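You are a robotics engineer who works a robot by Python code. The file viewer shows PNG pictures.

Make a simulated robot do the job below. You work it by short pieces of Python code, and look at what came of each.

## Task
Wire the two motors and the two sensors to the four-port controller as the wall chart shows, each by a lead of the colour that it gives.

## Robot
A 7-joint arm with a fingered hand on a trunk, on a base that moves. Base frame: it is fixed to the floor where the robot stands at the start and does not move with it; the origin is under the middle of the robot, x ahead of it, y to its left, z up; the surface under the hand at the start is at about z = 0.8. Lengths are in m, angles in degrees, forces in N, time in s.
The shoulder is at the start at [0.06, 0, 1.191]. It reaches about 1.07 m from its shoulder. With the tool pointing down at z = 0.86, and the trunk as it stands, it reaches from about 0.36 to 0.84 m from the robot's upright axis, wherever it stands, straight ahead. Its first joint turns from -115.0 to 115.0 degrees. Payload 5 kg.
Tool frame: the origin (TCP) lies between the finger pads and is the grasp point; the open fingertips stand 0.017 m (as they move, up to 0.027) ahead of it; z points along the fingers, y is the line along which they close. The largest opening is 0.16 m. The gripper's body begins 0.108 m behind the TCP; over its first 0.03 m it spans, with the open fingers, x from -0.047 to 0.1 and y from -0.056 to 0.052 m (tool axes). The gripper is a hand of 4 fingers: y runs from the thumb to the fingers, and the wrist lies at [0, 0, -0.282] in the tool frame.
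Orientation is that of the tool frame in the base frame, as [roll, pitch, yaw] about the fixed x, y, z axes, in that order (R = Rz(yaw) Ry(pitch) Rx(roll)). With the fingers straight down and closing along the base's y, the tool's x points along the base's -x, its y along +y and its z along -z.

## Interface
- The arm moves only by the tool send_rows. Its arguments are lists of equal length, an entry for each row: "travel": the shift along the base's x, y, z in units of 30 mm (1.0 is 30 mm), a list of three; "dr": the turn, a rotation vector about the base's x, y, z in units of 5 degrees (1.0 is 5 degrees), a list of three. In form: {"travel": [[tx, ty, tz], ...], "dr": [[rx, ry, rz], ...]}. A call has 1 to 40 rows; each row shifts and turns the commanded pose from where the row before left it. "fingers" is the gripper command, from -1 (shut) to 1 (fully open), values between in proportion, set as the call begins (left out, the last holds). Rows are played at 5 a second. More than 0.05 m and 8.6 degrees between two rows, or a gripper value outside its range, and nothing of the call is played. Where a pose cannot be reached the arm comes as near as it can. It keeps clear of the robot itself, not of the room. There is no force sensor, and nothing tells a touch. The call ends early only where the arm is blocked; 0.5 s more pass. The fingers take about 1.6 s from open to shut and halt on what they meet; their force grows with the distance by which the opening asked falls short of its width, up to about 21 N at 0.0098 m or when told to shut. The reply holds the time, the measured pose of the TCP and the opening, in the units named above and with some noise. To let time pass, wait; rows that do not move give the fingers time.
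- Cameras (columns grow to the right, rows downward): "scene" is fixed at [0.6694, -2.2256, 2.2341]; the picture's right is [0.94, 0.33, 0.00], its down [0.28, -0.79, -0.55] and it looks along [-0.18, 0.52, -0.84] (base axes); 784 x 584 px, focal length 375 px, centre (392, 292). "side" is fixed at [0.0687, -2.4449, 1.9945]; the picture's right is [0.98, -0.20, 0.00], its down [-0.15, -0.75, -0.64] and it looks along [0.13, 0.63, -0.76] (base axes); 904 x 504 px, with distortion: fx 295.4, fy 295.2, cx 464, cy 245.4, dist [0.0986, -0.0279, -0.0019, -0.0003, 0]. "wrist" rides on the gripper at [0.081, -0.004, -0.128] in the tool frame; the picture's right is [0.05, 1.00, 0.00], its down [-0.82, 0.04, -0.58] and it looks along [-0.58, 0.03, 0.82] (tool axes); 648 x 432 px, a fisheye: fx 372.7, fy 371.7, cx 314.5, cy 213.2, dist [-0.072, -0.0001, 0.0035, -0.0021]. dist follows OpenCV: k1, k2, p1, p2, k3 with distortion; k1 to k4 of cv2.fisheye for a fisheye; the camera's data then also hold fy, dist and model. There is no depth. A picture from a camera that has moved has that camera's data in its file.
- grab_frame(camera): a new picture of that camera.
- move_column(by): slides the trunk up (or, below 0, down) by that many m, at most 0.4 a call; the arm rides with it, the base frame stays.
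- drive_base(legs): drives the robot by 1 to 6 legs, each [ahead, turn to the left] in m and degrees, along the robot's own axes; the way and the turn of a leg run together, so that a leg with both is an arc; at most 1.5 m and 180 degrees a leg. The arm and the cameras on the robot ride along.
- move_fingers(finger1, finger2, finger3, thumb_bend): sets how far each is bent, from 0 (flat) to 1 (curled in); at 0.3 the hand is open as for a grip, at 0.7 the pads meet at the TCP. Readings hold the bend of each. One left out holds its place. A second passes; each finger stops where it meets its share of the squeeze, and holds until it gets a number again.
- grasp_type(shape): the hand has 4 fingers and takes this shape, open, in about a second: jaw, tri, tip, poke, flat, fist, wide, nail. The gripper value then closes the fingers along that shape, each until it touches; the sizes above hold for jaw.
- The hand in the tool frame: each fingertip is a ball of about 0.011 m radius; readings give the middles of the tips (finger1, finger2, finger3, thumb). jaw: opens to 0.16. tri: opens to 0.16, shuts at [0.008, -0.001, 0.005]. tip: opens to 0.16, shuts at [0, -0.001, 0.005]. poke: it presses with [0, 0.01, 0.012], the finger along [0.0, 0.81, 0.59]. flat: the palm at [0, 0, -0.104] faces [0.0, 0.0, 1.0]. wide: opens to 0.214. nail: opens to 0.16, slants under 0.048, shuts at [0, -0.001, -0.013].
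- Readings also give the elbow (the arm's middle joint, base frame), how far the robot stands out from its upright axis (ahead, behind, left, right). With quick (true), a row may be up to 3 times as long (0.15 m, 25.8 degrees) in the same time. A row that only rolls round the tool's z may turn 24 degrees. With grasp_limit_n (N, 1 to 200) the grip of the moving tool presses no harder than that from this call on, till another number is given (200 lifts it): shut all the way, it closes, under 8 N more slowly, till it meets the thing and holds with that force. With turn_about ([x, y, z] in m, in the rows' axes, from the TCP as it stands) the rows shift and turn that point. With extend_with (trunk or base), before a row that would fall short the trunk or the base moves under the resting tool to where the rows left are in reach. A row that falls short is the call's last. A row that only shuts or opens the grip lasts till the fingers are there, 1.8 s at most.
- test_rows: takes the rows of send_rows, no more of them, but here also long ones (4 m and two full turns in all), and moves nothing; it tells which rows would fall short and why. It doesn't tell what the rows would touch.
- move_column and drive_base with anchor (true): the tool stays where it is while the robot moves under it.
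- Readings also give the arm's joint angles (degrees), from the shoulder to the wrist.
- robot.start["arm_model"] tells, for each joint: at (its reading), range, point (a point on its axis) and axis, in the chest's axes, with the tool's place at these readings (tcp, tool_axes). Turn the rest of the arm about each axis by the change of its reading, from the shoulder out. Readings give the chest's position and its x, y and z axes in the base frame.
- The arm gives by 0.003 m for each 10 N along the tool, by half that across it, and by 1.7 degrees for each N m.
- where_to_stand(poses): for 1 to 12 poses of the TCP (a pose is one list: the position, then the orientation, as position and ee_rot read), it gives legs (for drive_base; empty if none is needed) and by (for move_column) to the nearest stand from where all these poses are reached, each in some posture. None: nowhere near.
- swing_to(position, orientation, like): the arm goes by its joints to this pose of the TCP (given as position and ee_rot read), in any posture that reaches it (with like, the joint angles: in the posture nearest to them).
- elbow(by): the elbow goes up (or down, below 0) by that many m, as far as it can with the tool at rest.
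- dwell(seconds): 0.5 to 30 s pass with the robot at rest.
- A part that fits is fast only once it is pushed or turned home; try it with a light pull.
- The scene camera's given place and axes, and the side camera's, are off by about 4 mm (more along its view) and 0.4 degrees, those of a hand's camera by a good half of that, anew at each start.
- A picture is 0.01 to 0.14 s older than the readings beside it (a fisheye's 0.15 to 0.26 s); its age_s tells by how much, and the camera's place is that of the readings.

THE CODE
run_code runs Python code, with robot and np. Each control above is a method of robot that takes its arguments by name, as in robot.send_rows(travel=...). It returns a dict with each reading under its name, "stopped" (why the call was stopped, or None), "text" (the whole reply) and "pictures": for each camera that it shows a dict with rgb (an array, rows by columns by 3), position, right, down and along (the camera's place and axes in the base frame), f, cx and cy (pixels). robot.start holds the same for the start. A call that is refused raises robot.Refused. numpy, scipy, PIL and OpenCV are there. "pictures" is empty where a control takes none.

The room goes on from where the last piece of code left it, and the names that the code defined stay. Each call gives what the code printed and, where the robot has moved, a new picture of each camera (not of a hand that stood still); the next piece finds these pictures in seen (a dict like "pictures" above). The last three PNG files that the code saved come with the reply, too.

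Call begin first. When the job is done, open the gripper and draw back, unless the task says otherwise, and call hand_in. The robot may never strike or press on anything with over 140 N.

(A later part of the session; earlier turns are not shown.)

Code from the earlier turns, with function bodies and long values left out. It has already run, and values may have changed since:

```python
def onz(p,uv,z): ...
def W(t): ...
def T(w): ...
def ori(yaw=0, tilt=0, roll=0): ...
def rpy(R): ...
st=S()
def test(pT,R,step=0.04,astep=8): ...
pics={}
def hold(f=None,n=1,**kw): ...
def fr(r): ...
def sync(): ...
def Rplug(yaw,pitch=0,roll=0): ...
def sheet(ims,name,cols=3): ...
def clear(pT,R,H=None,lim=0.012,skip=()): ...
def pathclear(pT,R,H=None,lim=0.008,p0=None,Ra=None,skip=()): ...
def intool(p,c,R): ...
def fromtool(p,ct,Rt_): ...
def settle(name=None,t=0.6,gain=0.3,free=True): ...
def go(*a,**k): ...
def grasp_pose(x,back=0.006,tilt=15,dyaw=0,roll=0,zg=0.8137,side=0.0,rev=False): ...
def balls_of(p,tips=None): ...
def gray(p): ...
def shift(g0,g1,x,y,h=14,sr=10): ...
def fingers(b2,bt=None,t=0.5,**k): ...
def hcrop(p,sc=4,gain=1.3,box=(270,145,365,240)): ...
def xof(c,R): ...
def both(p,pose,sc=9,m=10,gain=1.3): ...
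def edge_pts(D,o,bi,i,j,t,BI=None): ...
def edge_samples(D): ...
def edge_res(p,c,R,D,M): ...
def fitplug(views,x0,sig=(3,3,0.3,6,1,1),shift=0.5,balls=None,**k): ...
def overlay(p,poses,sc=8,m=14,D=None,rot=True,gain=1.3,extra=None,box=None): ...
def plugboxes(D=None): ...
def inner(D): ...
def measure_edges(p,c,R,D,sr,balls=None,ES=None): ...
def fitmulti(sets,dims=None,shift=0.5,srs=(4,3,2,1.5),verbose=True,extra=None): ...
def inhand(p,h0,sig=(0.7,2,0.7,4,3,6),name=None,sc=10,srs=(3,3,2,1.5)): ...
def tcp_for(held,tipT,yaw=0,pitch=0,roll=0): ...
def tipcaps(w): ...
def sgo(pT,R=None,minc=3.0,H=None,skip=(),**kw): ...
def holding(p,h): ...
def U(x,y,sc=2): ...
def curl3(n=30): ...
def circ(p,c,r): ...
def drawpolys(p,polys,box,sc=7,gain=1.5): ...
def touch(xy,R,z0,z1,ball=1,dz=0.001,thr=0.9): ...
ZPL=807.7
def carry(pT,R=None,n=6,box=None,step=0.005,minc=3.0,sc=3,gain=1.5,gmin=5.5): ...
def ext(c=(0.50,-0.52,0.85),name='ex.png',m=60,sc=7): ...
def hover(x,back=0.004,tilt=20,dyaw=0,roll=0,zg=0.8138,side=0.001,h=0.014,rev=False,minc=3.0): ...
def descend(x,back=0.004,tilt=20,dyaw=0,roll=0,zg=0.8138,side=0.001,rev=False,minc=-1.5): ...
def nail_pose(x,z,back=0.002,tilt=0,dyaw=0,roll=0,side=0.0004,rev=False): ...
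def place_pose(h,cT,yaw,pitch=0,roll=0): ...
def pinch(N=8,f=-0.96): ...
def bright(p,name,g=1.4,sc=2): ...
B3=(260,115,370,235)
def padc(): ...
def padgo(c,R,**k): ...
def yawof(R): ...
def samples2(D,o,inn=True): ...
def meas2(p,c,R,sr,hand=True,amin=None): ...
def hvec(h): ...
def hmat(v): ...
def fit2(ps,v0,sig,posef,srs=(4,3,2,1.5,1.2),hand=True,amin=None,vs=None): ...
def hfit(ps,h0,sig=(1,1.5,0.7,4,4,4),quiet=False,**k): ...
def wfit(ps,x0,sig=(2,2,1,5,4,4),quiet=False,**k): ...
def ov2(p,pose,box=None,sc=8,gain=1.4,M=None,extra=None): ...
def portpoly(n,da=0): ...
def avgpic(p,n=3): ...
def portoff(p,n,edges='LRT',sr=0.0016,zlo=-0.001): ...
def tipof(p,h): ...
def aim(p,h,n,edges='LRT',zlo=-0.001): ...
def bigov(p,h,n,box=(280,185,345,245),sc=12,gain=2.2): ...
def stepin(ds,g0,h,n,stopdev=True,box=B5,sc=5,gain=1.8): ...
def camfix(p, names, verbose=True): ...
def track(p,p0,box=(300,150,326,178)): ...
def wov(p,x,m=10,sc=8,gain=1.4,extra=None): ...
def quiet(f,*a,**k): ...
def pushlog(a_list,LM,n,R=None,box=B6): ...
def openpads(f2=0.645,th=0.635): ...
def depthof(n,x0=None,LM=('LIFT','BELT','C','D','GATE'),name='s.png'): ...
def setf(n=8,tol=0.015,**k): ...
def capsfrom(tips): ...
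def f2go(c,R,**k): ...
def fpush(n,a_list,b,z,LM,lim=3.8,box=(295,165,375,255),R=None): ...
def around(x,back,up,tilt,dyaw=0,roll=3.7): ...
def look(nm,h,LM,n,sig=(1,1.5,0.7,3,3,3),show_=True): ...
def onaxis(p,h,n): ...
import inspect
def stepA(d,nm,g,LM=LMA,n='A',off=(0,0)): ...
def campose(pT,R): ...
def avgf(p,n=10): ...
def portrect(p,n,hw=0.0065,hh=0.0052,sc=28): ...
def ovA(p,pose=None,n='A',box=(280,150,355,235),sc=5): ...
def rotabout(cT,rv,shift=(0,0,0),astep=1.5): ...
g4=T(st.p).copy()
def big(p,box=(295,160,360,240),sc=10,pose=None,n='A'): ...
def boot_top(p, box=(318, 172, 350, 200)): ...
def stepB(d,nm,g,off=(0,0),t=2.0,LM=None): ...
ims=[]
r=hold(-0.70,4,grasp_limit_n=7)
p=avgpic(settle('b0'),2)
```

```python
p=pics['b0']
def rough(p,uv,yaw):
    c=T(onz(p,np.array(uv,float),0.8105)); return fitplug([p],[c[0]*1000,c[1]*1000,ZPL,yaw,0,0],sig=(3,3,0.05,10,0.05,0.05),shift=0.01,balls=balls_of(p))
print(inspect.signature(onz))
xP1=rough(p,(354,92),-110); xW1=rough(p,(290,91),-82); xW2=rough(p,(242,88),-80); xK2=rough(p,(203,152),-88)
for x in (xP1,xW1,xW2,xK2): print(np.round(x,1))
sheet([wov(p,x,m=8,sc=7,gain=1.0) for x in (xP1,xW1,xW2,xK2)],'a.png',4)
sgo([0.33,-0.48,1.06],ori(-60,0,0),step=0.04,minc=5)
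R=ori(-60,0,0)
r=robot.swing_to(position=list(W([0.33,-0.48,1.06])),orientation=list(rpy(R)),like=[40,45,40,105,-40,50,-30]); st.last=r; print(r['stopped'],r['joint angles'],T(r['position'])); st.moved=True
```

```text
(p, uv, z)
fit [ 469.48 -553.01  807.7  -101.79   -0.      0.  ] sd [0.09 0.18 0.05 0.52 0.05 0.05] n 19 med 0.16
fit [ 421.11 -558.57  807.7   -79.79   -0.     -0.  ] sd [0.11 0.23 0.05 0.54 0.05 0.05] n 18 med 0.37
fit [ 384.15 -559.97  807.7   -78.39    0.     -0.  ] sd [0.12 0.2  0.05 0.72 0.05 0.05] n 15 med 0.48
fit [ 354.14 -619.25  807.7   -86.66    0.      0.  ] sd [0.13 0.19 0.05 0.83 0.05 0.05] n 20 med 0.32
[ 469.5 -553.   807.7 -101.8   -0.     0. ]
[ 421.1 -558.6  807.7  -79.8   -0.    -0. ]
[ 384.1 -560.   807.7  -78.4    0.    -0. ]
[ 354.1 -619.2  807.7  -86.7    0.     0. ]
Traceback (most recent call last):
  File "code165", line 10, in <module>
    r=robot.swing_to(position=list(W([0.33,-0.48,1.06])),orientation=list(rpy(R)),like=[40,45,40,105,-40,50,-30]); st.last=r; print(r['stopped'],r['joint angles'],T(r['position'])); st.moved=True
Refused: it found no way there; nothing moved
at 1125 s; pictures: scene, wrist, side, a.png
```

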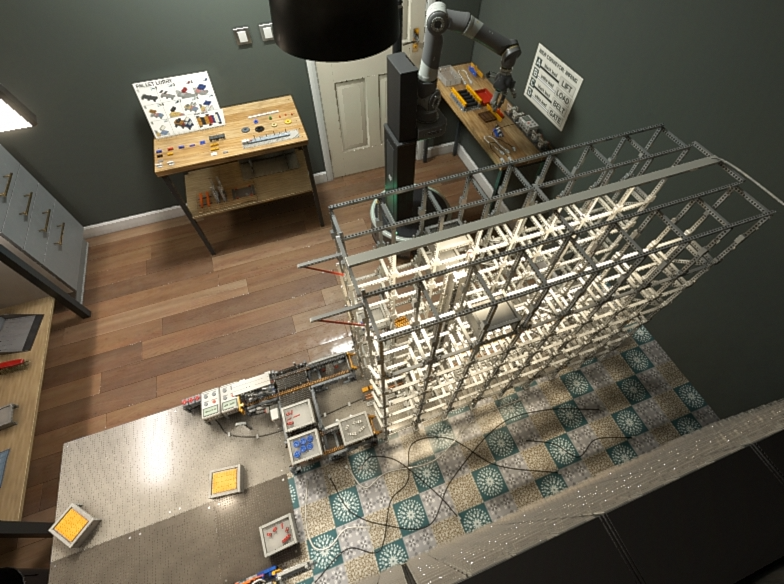

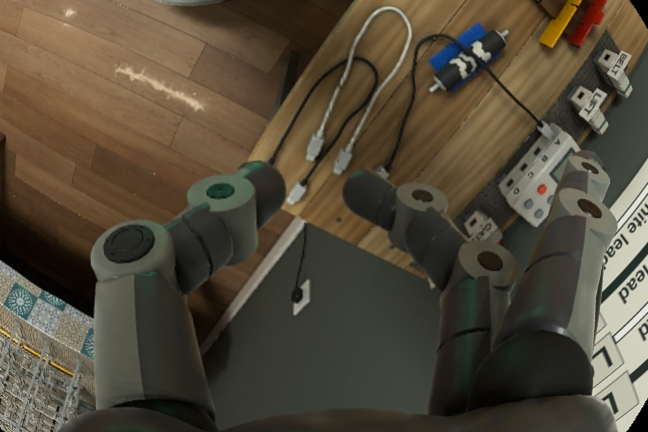

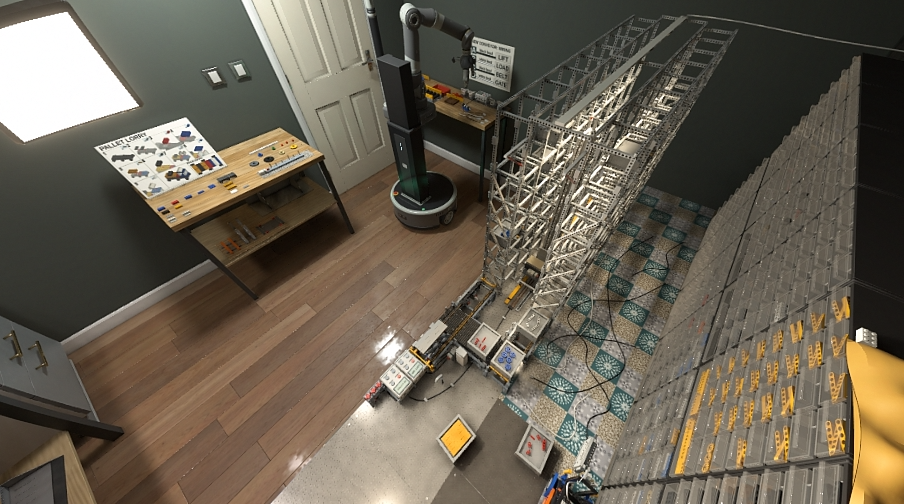

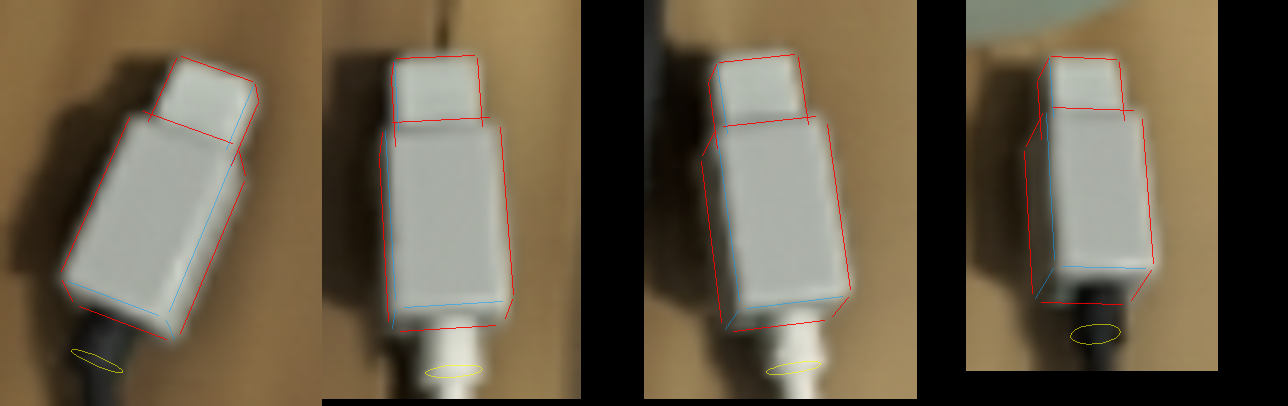

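```python
g,R=grasp_pose(xP1,back=0.004,tilt=0,zg=0.8135,side=0.001)
print(test(g+[0,0,0.05],R))
sgo(g+[0,0,0.06],R,step=0.03,astep=6,minc=5); print(st.last['joint angles'])
xP1,p=hover(xP1,back=0.004,tilt=0,zg=0.8135)
sheet([wov(p,xP1,m=25,sc=6,gain=1.0)],'a.png',1)
```

```text
every row is in reach
fingertips at the last pose, as now bent (base frame): [[0.808, -0.043, 0.882], [0.733, -0.116, 0.863], [0.837, -0.096, 0.884], [0.691, -0.138, 0.865]]
clear {'f1/GATElab': 6.3}
[-7.8, 40.0, -45.6, 102.0, -128.5, -62.2, 157.0]
clear {'f1/GATElab': -2.5, 'f1/GATEbody': 2.8, 'f1/GATE': -1.6}
Traceback (most recent call last):
  File "code166", line 4, in <module>
    xP1,p=hover(xP1,back=0.004,tilt=0,zg=0.8135)
          ~~~~~^^^^^^^^^^^^^^^^^^^^^^^^^^^^^^^^^
  File "code80", line 4, in hover
    sgo(g+[0,0,h],R,step=0.015,astep=5,minc=minc); p=settle('hov')
    ~~~^^^^^^^^^^^^^^^^^^^^^^^^^^^^^^^^^^^^^^^^^^
  File "code45", line 18, in sgo
    if c and min(c.values())<minc: raise RuntimeError('too close')
                                   ^^^^^^^^^^^^^^^^^^^^^^^^^^^^^^^
RuntimeError: too close
at 1128 s; pictures: scene, wrist, side
```

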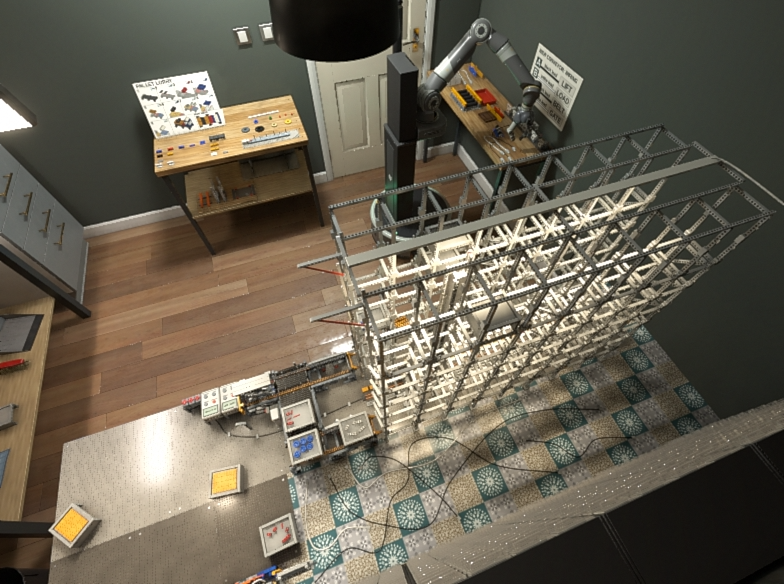

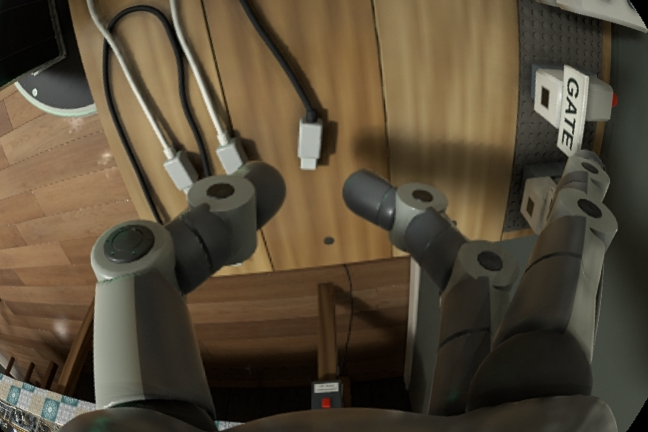

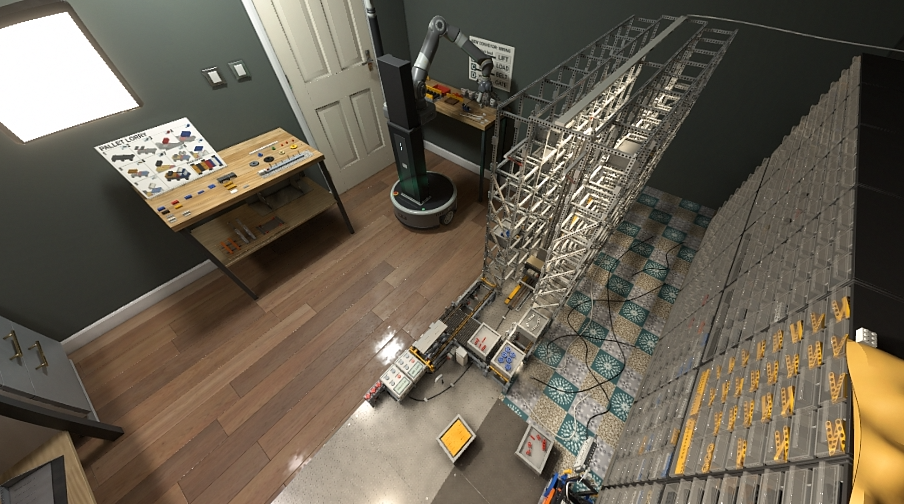

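```python
p=settle('b1'); xP1=fitplug([p],xP1,sig=(2,2,0.05,3,0.05,0.05),shift=0.01,balls=balls_of(p))
H=capsfrom(st.last['fingertips'])
for dy in (-14,-11,-8,-5,0,10,20,25,30):
    g,R=grasp_pose(xP1,back=0.004,tilt=0,zg=0.8135,side=0.001,dyaw=dy)
    c=pathclear(g,R,H,p0=g+[0,0,0.06],Ra=R); print(dy,{k:v for k,v in c.items() if 'table' not in k},test(g,R)[:40])
```

```text
b1 T [ 0.4724 -0.549   0.8784] dev [ 2.3  0.5 -0.2] rot [-0.3  0.   0.3] f2 [-0.0004, 0.0217, 0.0067] th [0.0004, -0.0244, 0.0041] J [-8, 40, -46, 102, -128, -62, 157]
fit [ 469.17 -553.25  807.7  -102.31    0.      0.  ] sd [0.06 0.18 0.05 0.28 0.05 0.05] n 30 med 0.31
-14 {'f1/LOADlab': 0.8, 'f1/LOADbody': 7.3, 'f1/LOAD': 3.7} every row is in reach
fingertips at the 
-11 {'f1/LOADlab': 0.7, 'f1/LOAD': 7.8} every row is in reach
fingertips at the 
-8 {'f1/LOADlab': 4.1, 'f1/GATElab': 5.4} every row is in reach
fingertips at the 
-5 {'f1/GATElab': 0.2} every row is in reach
fingertips at the 
0 {'f1/GATElab': -2.3, 'f1/GATEbody': 3.4, 'f1/GATE': -0.6} every row is in reach
fingertips at the 
10 {'f1/GATElab': 0.2, 'f3/LOADlab': 1.9, 'f1/GATEbody': 5.2, 'f1/GATE': -0.5, 'f3/LOADbody': 6.9, 'f3/LOAD': 1.4} every row is in reach
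fingertips at the 
20 {'f3/GATElab': 3.7, 'f1/GATElab': 6.4, 'f3/LOADlab': 4.8} every row is in reach
fingertips at the 
25 {'f3/GATElab': -2.9, 'f3/GATEbody': 5.0, 'f3/GATE': 2.8} every row is in reach
fingertips at the 
30 {'f3/GATElab': -2.7, 'f3/GATEbody': 2.3, 'f3/GATE': -3.3} every row is in reach
fingertips at the
at 1128 s; pictures: scene, wrist, side
```

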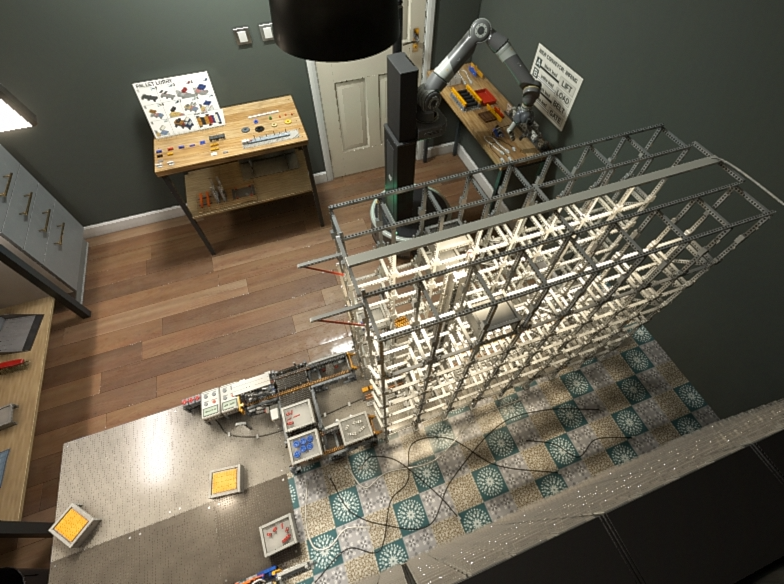

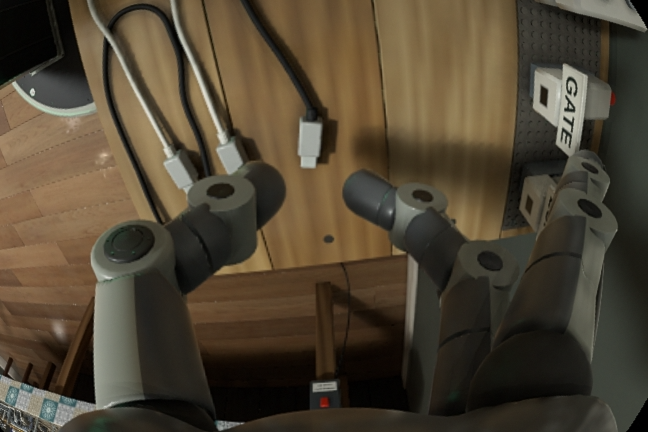

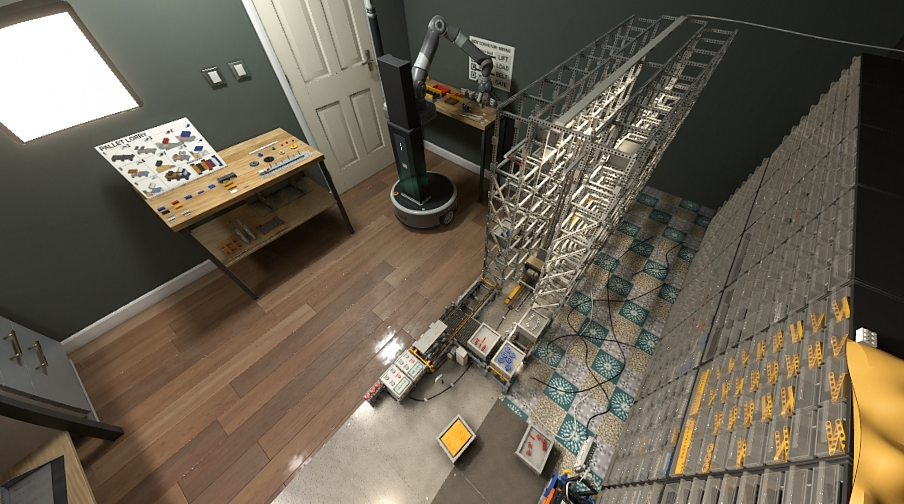

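```python
g,R=grasp_pose(xP1,back=0.004,tilt=0,zg=0.8135,side=0.001,dyaw=-7)
print(clear(g,R,H),clear(g+[0,0,0.014],R,H))
sgo(T(st.p)+[-0.014,0,0],st.R,step=0.01,minc=3)
sgo(g+[-0.014,0,0.06],R,step=0.01,astep=4,minc=3)
sgo(g+[-0.014,0,0.014],R,step=0.012,minc=3)
xP1,p=hover(xP1,back=0.004,tilt=0,zg=0.8135,dyaw=-7,minc=2.5)
xP1,p=descend(xP1,back=0.004,tilt=0,zg=0.8135,dyaw=-7,minc=-2.5)
print(np.round(hvec(intool(p,W(xP1[:3]/1000),Rplug(*xP1[3:]))),1))
sheet([wov(p,xP1,m=35,sc=6,gain=1.2)],'a.png',1)
```

```text
{'f2/table': -1.2, 'th/table': -0.6, 'f1/GATElab': 10.4} {'f1/GATElab': 4.8, 'f1/LOADlab': 6.9}
clear {'f1/GATElab': 5.9}
clear {'f1/GATElab': 4.8, 'f1/LOADlab': 6.9}
hov T [ 0.4709 -0.5495  0.8322] dev [-0.2  0.  -0.5] rot [-0.2 -0.   0.1] f2 [-0.0004, 0.0217, 0.0067] th [0.0004, -0.0244, 0.0041] J [-6, 44, -44, 104, -125, -57, 159]
fit [ 470.05 -553.29  807.71 -102.64    0.      0.  ] sd [0.06 0.16 0.05 0.28 0.05 0.05] n 29 med 0.53
clear {'f1/GATElab': 4.8, 'f1/LOADlab': 7.1, 'f2/table': 3.8, 'th/table': 4.4}
clear {'f2/table': -1.2, 'th/table': -0.6, 'f1/GATElab': 7.9}
dn T [ 0.4718 -0.5491  0.8188] dev [-0.2  1.   0.6] rot [-0.2 -0.  -0. ] f2 [-0.0004, 0.0217, 0.0067] th [0.0004, -0.0244, 0.0041] J [-6, 46, -43, 103, -124, -56, 159]
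fit [ 469.66 -552.37  807.7  -102.82    0.      0.  ] sd [0.05 0.13 0.05 0.22 0.05 0.05] n 31 med 0.28
[-3.8 -1.  11.1 -0.2  6.9 -0.1]
at 1134 s; pictures: scene, wrist, side, a.png
```

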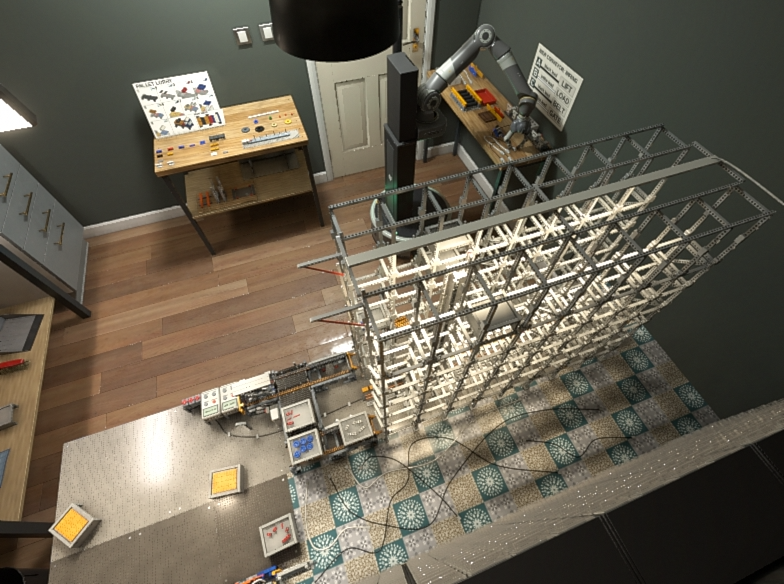

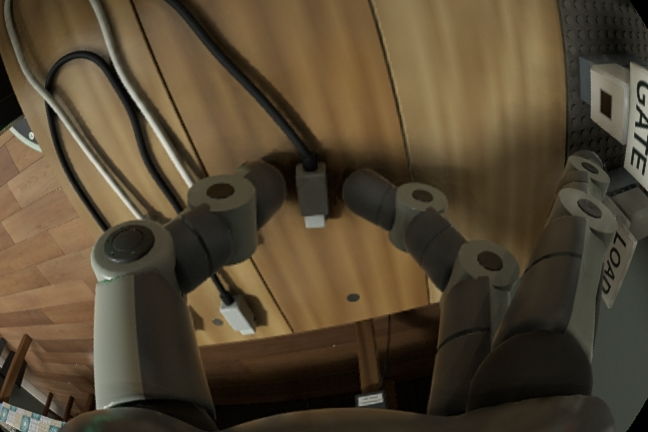

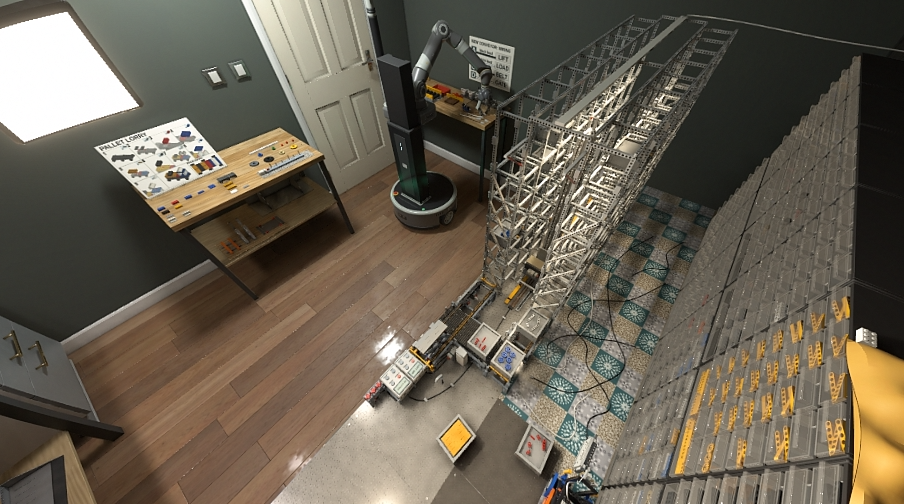

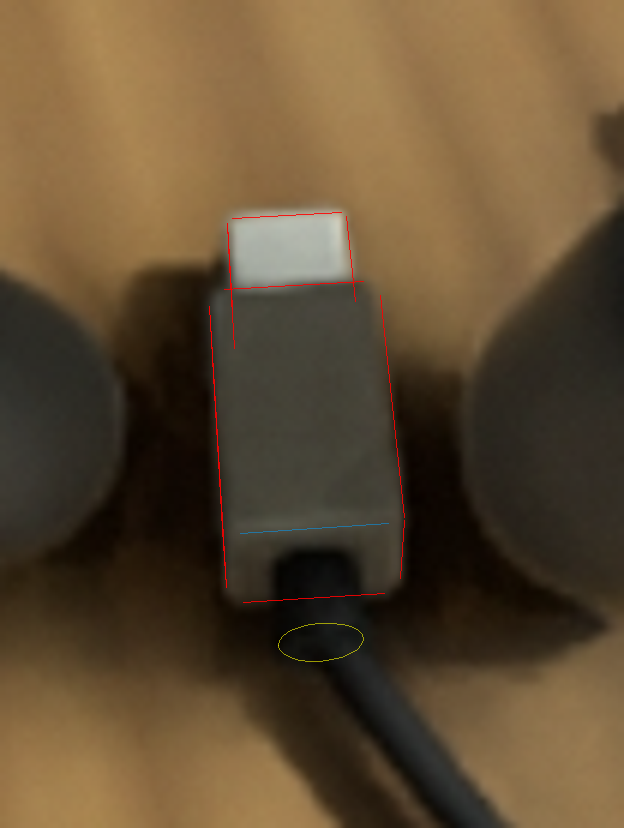

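```python
pinch(7)
p=settle('g0',gain=0); ims=[hcrop(p,4,1.8,B3)]
ims+=carry(T(st.p)+[-0.008,0,0.016],n=3,box=B3,sc=4,gain=1.8,minc=-2.5)
sheet(ims,'a.png',4)
```

```text
w 0.0102 bend [0.14, 0.68, 0.12, 0.68] tips [[0.0301, 0.1079, -0.0025], [-0.0003, 0.0154, 0.0063], [-0.0293, 0.1129, -0.0044], [-0.0006, -0.0163, 0.0029]] None
w 0.1122 bend [0.15, 0.68, 0.1, 0.68] tips [[0.0301, 0.1068, -0.0013], [-0.0003, 0.0154, 0.0063], [-0.0298, 0.1153, -0.0059], [-0.0006, -0.0163, 0.0029]] None
w 0.1145 bend [0.14, 0.68, 0.06, 0.68] tips [[0.0298, 0.1102, -0.0027], [-0.0003, 0.0154, 0.0063], [-0.0297, 0.1181, -0.0088], [-0.0006, -0.0163, 0.0029]] None
w 0.1177 bend [0.11, 0.68, 0.09, 0.68] tips [[0.0298, 0.1134, -0.0051], [-0.0003, 0.0154, 0.0063], [-0.0296, 0.116, -0.0071], [-0.0006, -0.0163, 0.0029]] None
w 0.1161 bend [0.12, 0.68, 0.04, 0.68] tips [[0.0304, 0.1111, -0.0036], [-0.0003, 0.0154, 0.0063], [-0.0298, 0.1229, -0.0133], [-0.0006, -0.0163, 0.0029]] None
g0 T [ 0.4718 -0.5491  0.8188] dev [-0.2  1.   0.6] rot [-0.2 -0.  -0. ] f2 [-0.0003, 0.0154, 0.0063] th [-0.0006, -0.0163, 0.0029] J [-6, 46, -43, 103, -124, -56, 159]
clear {'f2/table': -0.8, 'th/table': 0.6}
gaps [np.float64(7.7), np.float64(7.7), np.float64(7.7)] [-0.0003  0.0154  0.0063] [-0.0006 -0.0163  0.0029]
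at 1142 s; pictures: scene, wrist, side, a.png
```

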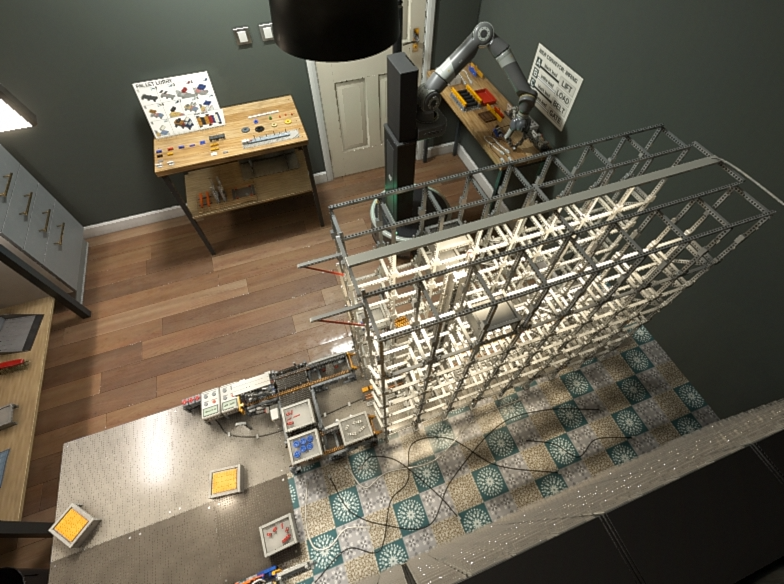

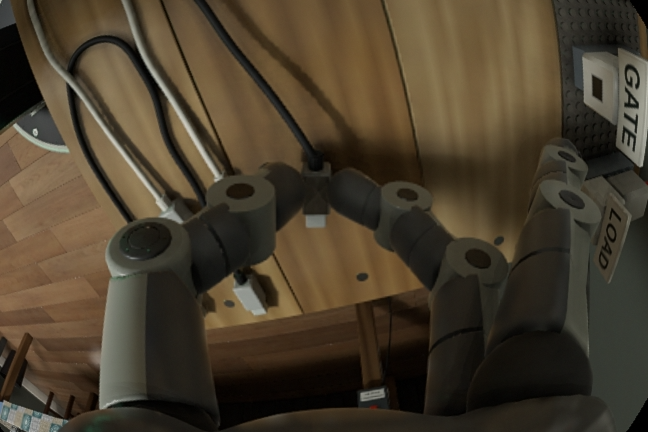

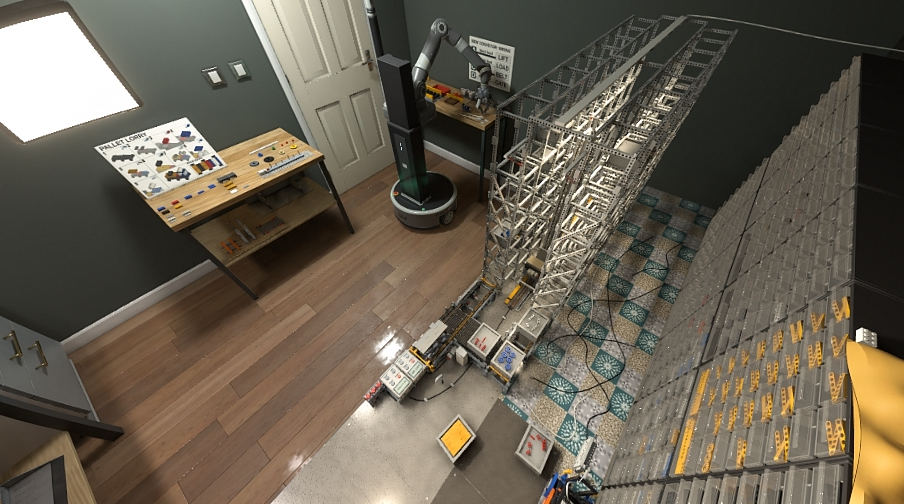

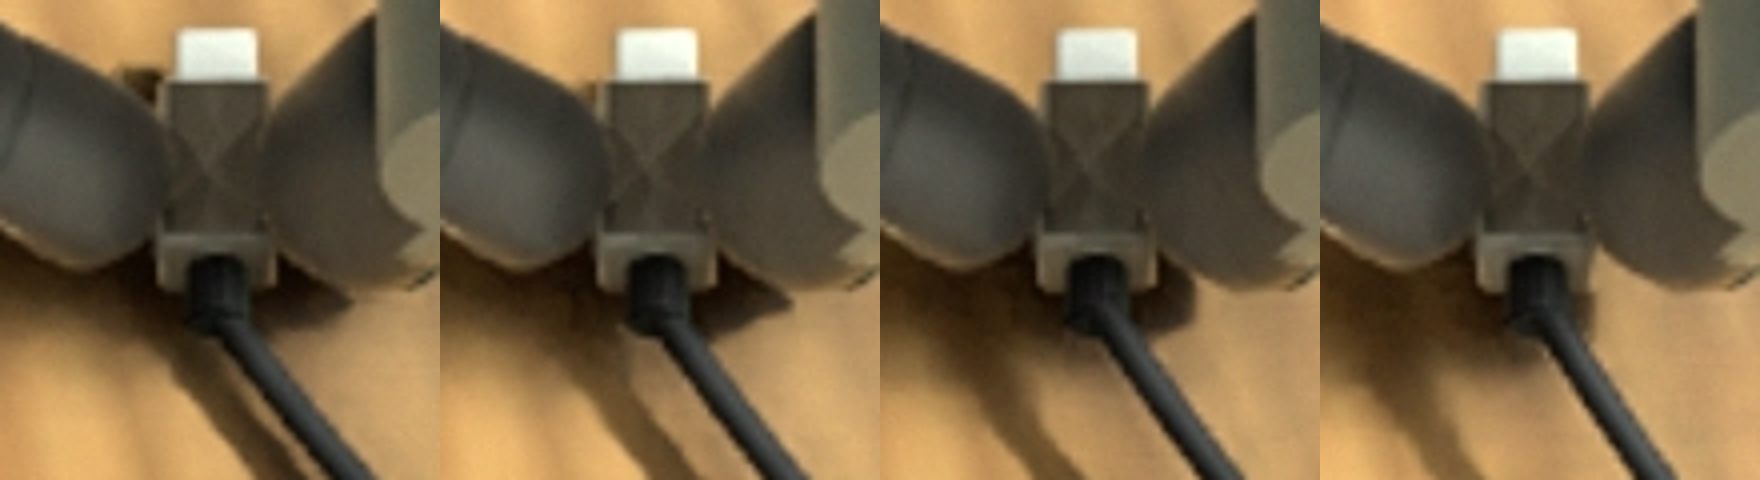

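```python
p=avgpic(settle('g1'),2)
h=hfit([p],hmat([-3.8,0,11.1,0,0,0]),sig=(0.7,1.5,0.5,3,4,3))
g,R=place_pose(h,[xW1[0]/1000,xW1[1]/1000,0.8188+0.042],xW1[3])
ims=carry(T(st.p)+[-0.02,0,0.02],n=2,box=B3,sc=3)
ims+=carry(g,R,n=4,box=B3,sc=3)
p=avgpic(settle('g2'),2)
h=hfit([p],h,sig=(0.7,1.5,0.5,3,4,3))
xW1=fitplug([p],xW1,sig=(2,2,0.05,3,0.05,0.05),shift=0.01,balls=balls_of(p))
sheet([overlay(p,[(W(xW1[:3]/1000),Rplug(*xW1[3:])),fromtool(p,*h)],sc=6,box=(260,85,380,235),gain=1.3)],'a.png',1)
```

```text
g1 T [ 0.4642 -0.5497  0.8346] dev [ 0.7 -0.2  0.1] rot [-0.2 -0.  -0.1] f2 [-0.0003, 0.0154, 0.0063] th [-0.0006, -0.0163, 0.0029] J [-7, 44, -45, 105, -125, -57, 159]
hand xyz,pitch,yaw,roll [-3.84  0.66 11.33  0.64  2.4  -0.46] sd [0.28 0.05 0.42 0.56 0.22 1.06] n 39 med 0.15
gaps [np.float64(7.7), np.float64(7.7)] [-0.0003  0.0154  0.0063] [-0.0006 -0.0163  0.0029]
gaps [np.float64(7.7), np.float64(7.7), np.float64(7.7), np.float64(7.7)] [-0.0003  0.0154  0.0063] [-0.0006 -0.0163  0.0029]
g2 T [ 0.4193 -0.5545  0.8725] dev [-1.1  1.   0.6] rot [ 0.   0.2 -0.1] f2 [-0.0003, 0.0154, 0.0063] th [-0.0006, -0.0163, 0.0029] J [-5, 34, -44, 111, -133, -56, 132]
hand xyz,pitch,yaw,roll [-3.89  0.63 11.35  0.63  3.82 -0.77] sd [0.28 0.05 0.42 0.55 0.21 1.01] n 41 med 0.2
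fit [ 421.07 -556.84  807.7   -80.36    0.     -0.01] sd [0.05 0.16 0.05 0.3  0.05 0.05] n 28 med 0.17
at 1150 s; pictures: scene, wrist, side, a.png
```

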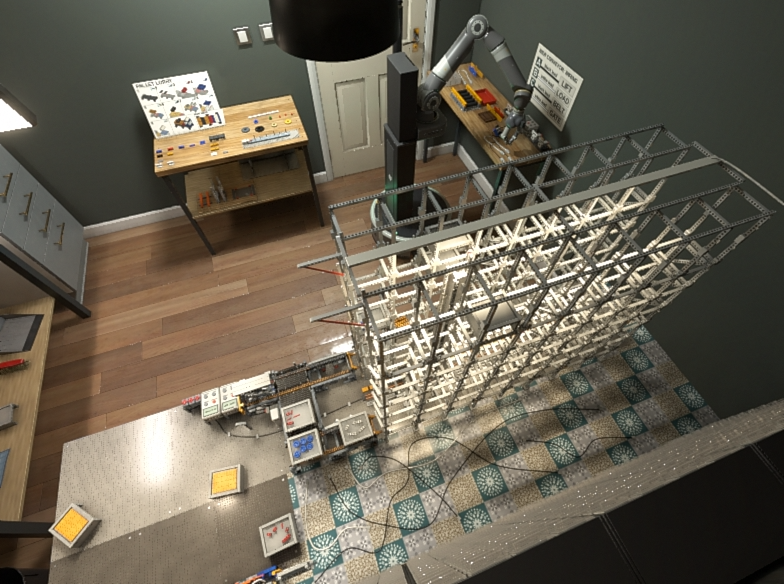

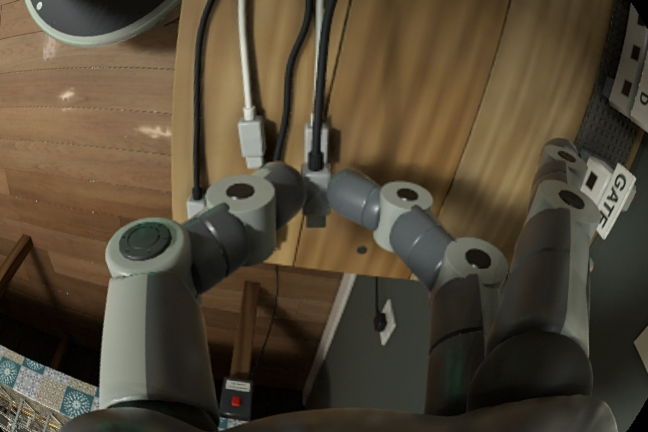

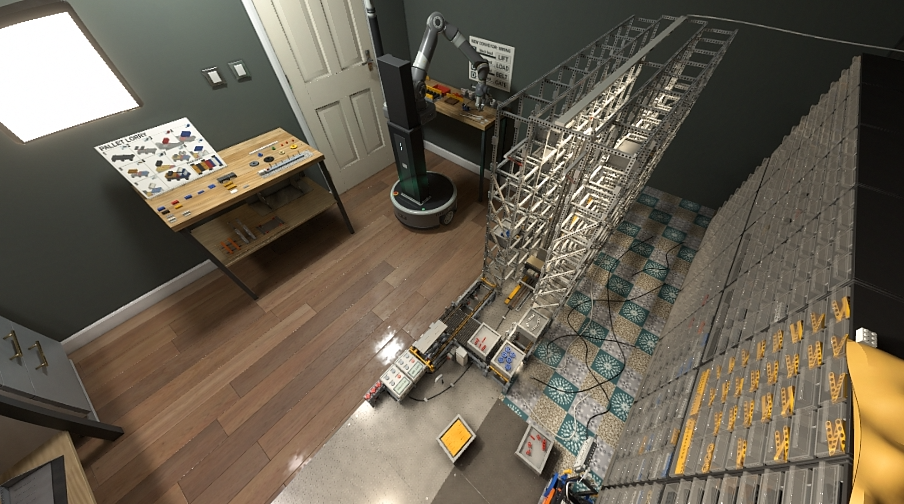

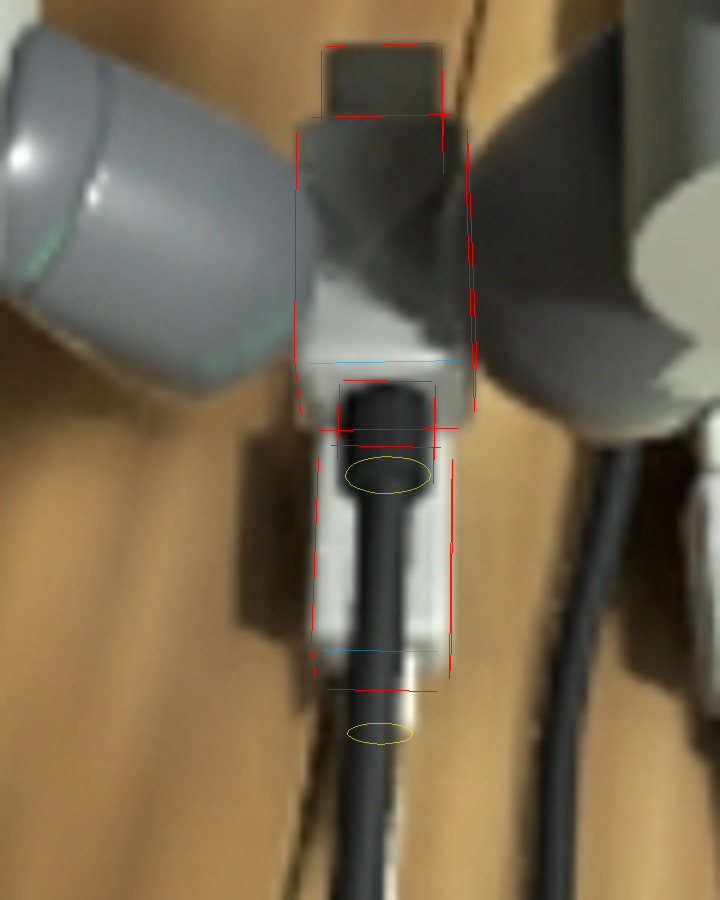

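```python
xW1[1]=-558.2; xW1[0]=421.3
def pedpose(h,x,fwd=0.002,dz=0.0):
    c=T(W(np.r_[x[:2]/1000,0.8188+dz])+Rplug(x[3])@np.array([fwd,0,0])); return place_pose(h,c,x[3])
g,R=pedpose(h,xW1)
ims=carry(g+[0,0,0.004],R,n=3,box=B3,sc=3)
p=settle('g3'); h=hfit([p],h,sig=(0.7,1.5,0.5,3,4,3)); print(np.round(xof(*fromtool(p,*h)),1))
ims=[hcrop(p,4,1.5,B3)]
for dz in (0,-0.002,-0.004):
    go(g+[0,0,dz],R,step=0.001); p=settle('g4',gain=0); hh=hfit([p],h,sig=(1,1.5,2,3,4,3)); ims.append(hcrop(p,4,1.5,B3))
sheet(ims,'a.png',4)
```

```text
gaps [np.float64(7.7), np.float64(7.7), np.float64(7.7)] [-0.0003  0.0154  0.0063] [-0.0006 -0.0163  0.0029]
g3 T [ 0.4205 -0.5563  0.8348] dev [-0.   0.4  1.2] rot [ 0.1 -0.  -0. ] f2 [-0.0003, 0.0154, 0.0063] th [-0.0006, -0.0163, 0.0029] J [-2, 38, -40, 112, -130, -51, 129]
hand xyz,pitch,yaw,roll [-3.95  0.64 11.4   0.69  2.62 -1.81] sd [0.28 0.05 0.42 0.55 0.22 1.03] n 39 med 0.12
[ 421.6 -560.   823.3  -81.6   -0.1   -1. ]
g4 T [ 0.4209 -0.5562  0.8302] dev [ 0.8  0.6 -0. ] rot [0.1 0.1 0. ] f2 [-0.0003, 0.0154, 0.0063] th [-0.0006, -0.0163, 0.0029] J [-2, 38, -40, 112, -130, -51, 129]
hand xyz,pitch,yaw,roll [-3.81  0.53 10.88  1.41  2.78 -0.72] sd [0.58 0.07 0.9  0.76 0.28 1.25] n 37 med 0.1
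g4 T [ 0.4205 -0.5567  0.8292] dev [ 0.  -0.3  2. ] rot [ 0.1 -0.  -0. ] f2 [-0.0003, 0.0154, 0.0063] th [-0.0006, -0.0163, 0.0029] J [-2, 38, -40, 112, -130, -50, 129]
hand xyz,pitch,yaw,roll [-3.73  0.51 10.1   2.3   2.98 -1.64] sd [0.56 0.07 0.87 0.76 0.3  1.33] n 36 med 0.17
g4 T [ 0.4208 -0.5563  0.8278] dev [0.7 0.5 3.2] rot [ 0.1  0.  -0. ] f2 [0.0001, 0.0145, 0.0054] th [-0.0006, -0.0163, 0.0029] J [-2, 38, -40, 112, -130, -50, 129]
hand xyz,pitch,yaw,roll [-4.42  0.64 10.87  1.82  2.83 -2.49] sd [0.6  0.07 0.92 0.78 0.31 1.39] n 35 med 0.2
at 1159 s; pictures: scene, wrist, side, a.png
```

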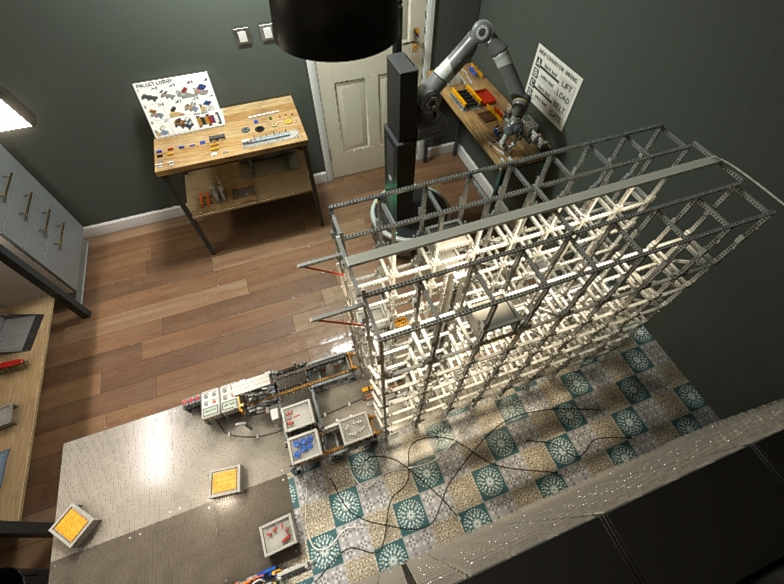

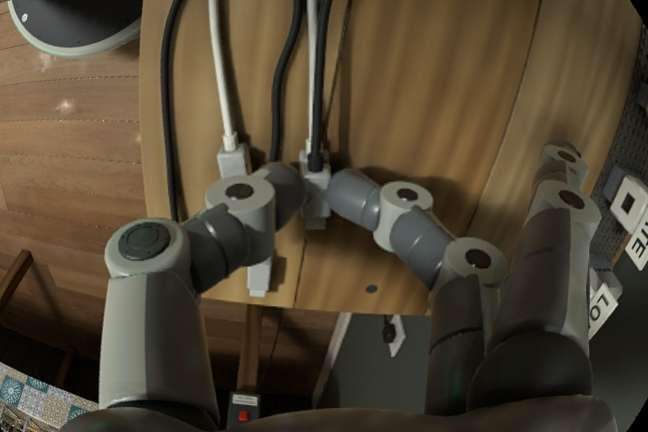

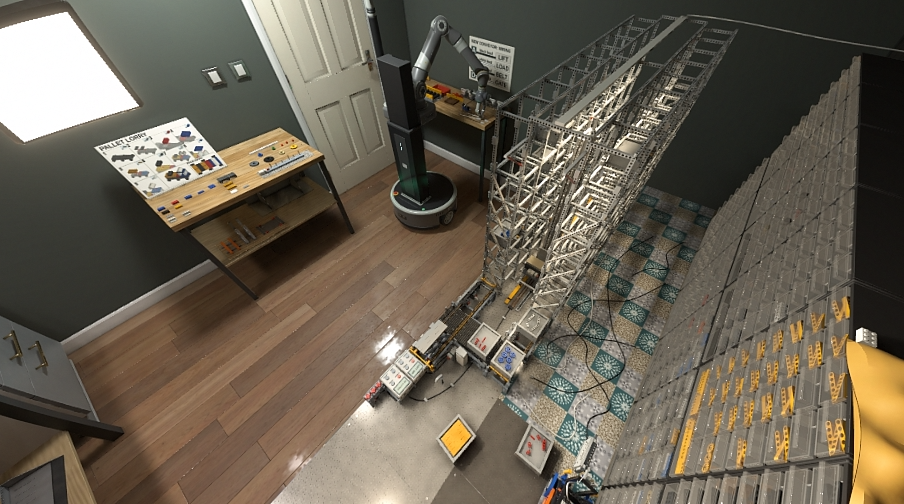

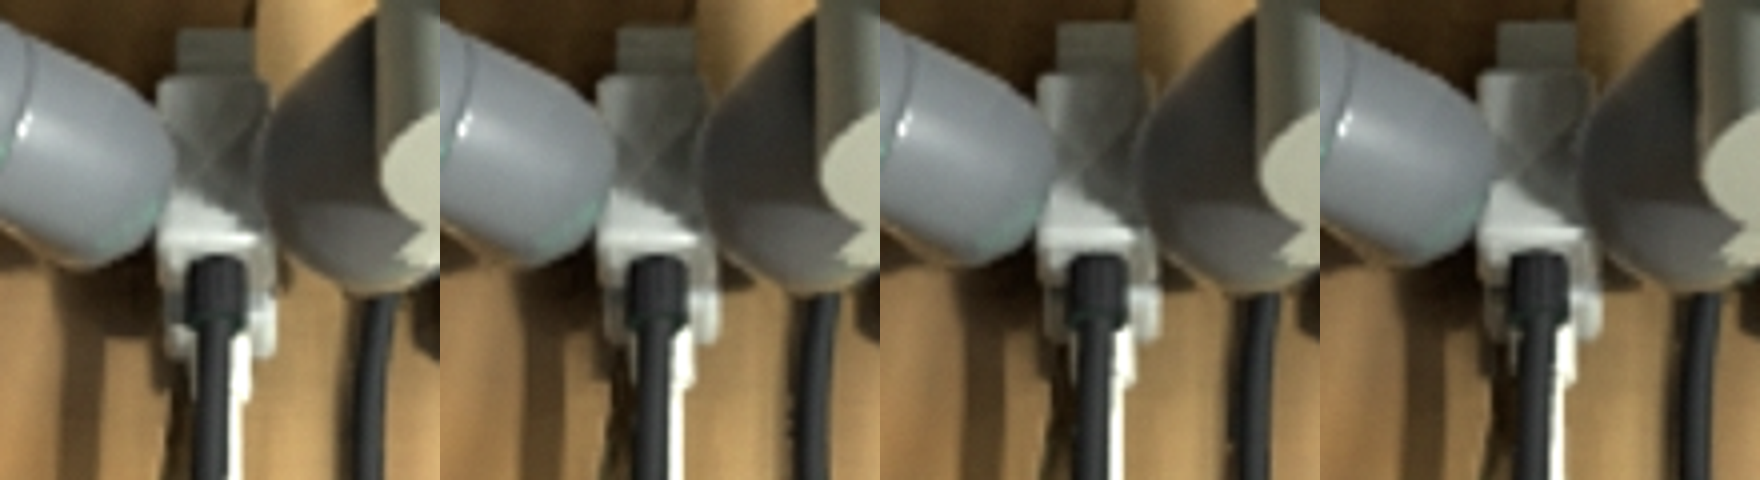

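```python
c0=padc(); yw=yawof(st.R); print(c0,yw)
ims=[]
for k,(tl,rl,z) in enumerate(((6,2,0.8205),(12,4,0.8195),(18,6,0.8185))):
    padgo([c0[0],c0[1],z],ori(yw,tl,rl),step=0.001,astep=2,minc=-2); p=settle('g5',gain=0)
    pc=T(p['tcp']+p['Rt']@np.array([0,0,0.005])); 
    xh=xof(*fromtool(pics['g4'],*h)); xh[2]=818.3
    hh=hfit([p],intool(p,W(xh[:3]/1000),Rplug(xh[3])),sig=(1.5,1.5,1.5,3,4,3)); print('pad z',pc[2],np.round(xof(*fromtool(p,*hh)),1)); ims.append(ov2(p,fromtool(p,*hh),box=B3,sc=5,gain=1.5))
sheet(ims,'a.png',4)
```

```text
[ 0.42053984 -0.55644832  0.82118601] -84.16633192218114
clear {'f2/table': 7.6, 'th/table': 7.0}
g5 T [ 0.4205 -0.5557  0.8268] dev [0.4 0.5 2.7] rot [ 0.2 -0.2 -0.2] f2 [0.0001, 0.0145, 0.0054] th [-0.0006, -0.0163, 0.0029] J [-8, 37, -43, 116, -132, -41, 128]
hand xyz,pitch,yaw,roll [-2.19  0.22  7.3  -6.02  2.99 -2.16] sd [0.59 0.07 0.91 0.66 0.3  1.35] n 36 med 0.18
pad z 0.821873931192302 [ 421.3 -558.5  819.8  -81.4   -0.1    0. ]
clear {'f2/table': 7.1, 'th/table': 5.4}
g5 T [ 0.4205 -0.5554  0.8255] dev [0.7 0.  2.2] rot [-0.1 -0.  -0.1] f2 [0.0001, 0.0145, 0.0054] th [-0.0006, -0.0163, 0.0029] J [-14, 37, -45, 120, -134, -32, 127]
hand xyz,pitch,yaw,roll [ -2.62   0.12   7.84 -12.73   2.47   0.23] sd [0.68 0.09 1.04 0.56 0.28 1.47] n 28 med 0.12
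pad z 0.820601552252448 [ 421.5 -559.6  818.4  -81.8   -0.4    4.3]
clear {'f2/table': 6.6, 'th/table': 3.8}
g5 T [ 0.4205 -0.555   0.8247] dev [ 1.1 -0.1  2.9] rot [ 0.3 -0.1  0. ] f2 [0.0001, 0.0145, 0.0054] th [-0.0006, -0.0163, 0.0029] J [-18, 37, -47, 124, -134, -23, 126]
hand xyz,pitch,yaw,roll [ -2.51   0.25   7.53 -17.74   1.01  -5.67] sd [0.71 0.1  1.09 0.51 0.36 1.71] n 26 med 0.19
pad z 0.8199683256913296 [ 421.9 -559.6  818.4  -83.2    0.1    0.4]
at 1164 s; pictures: scene, wrist, side
```

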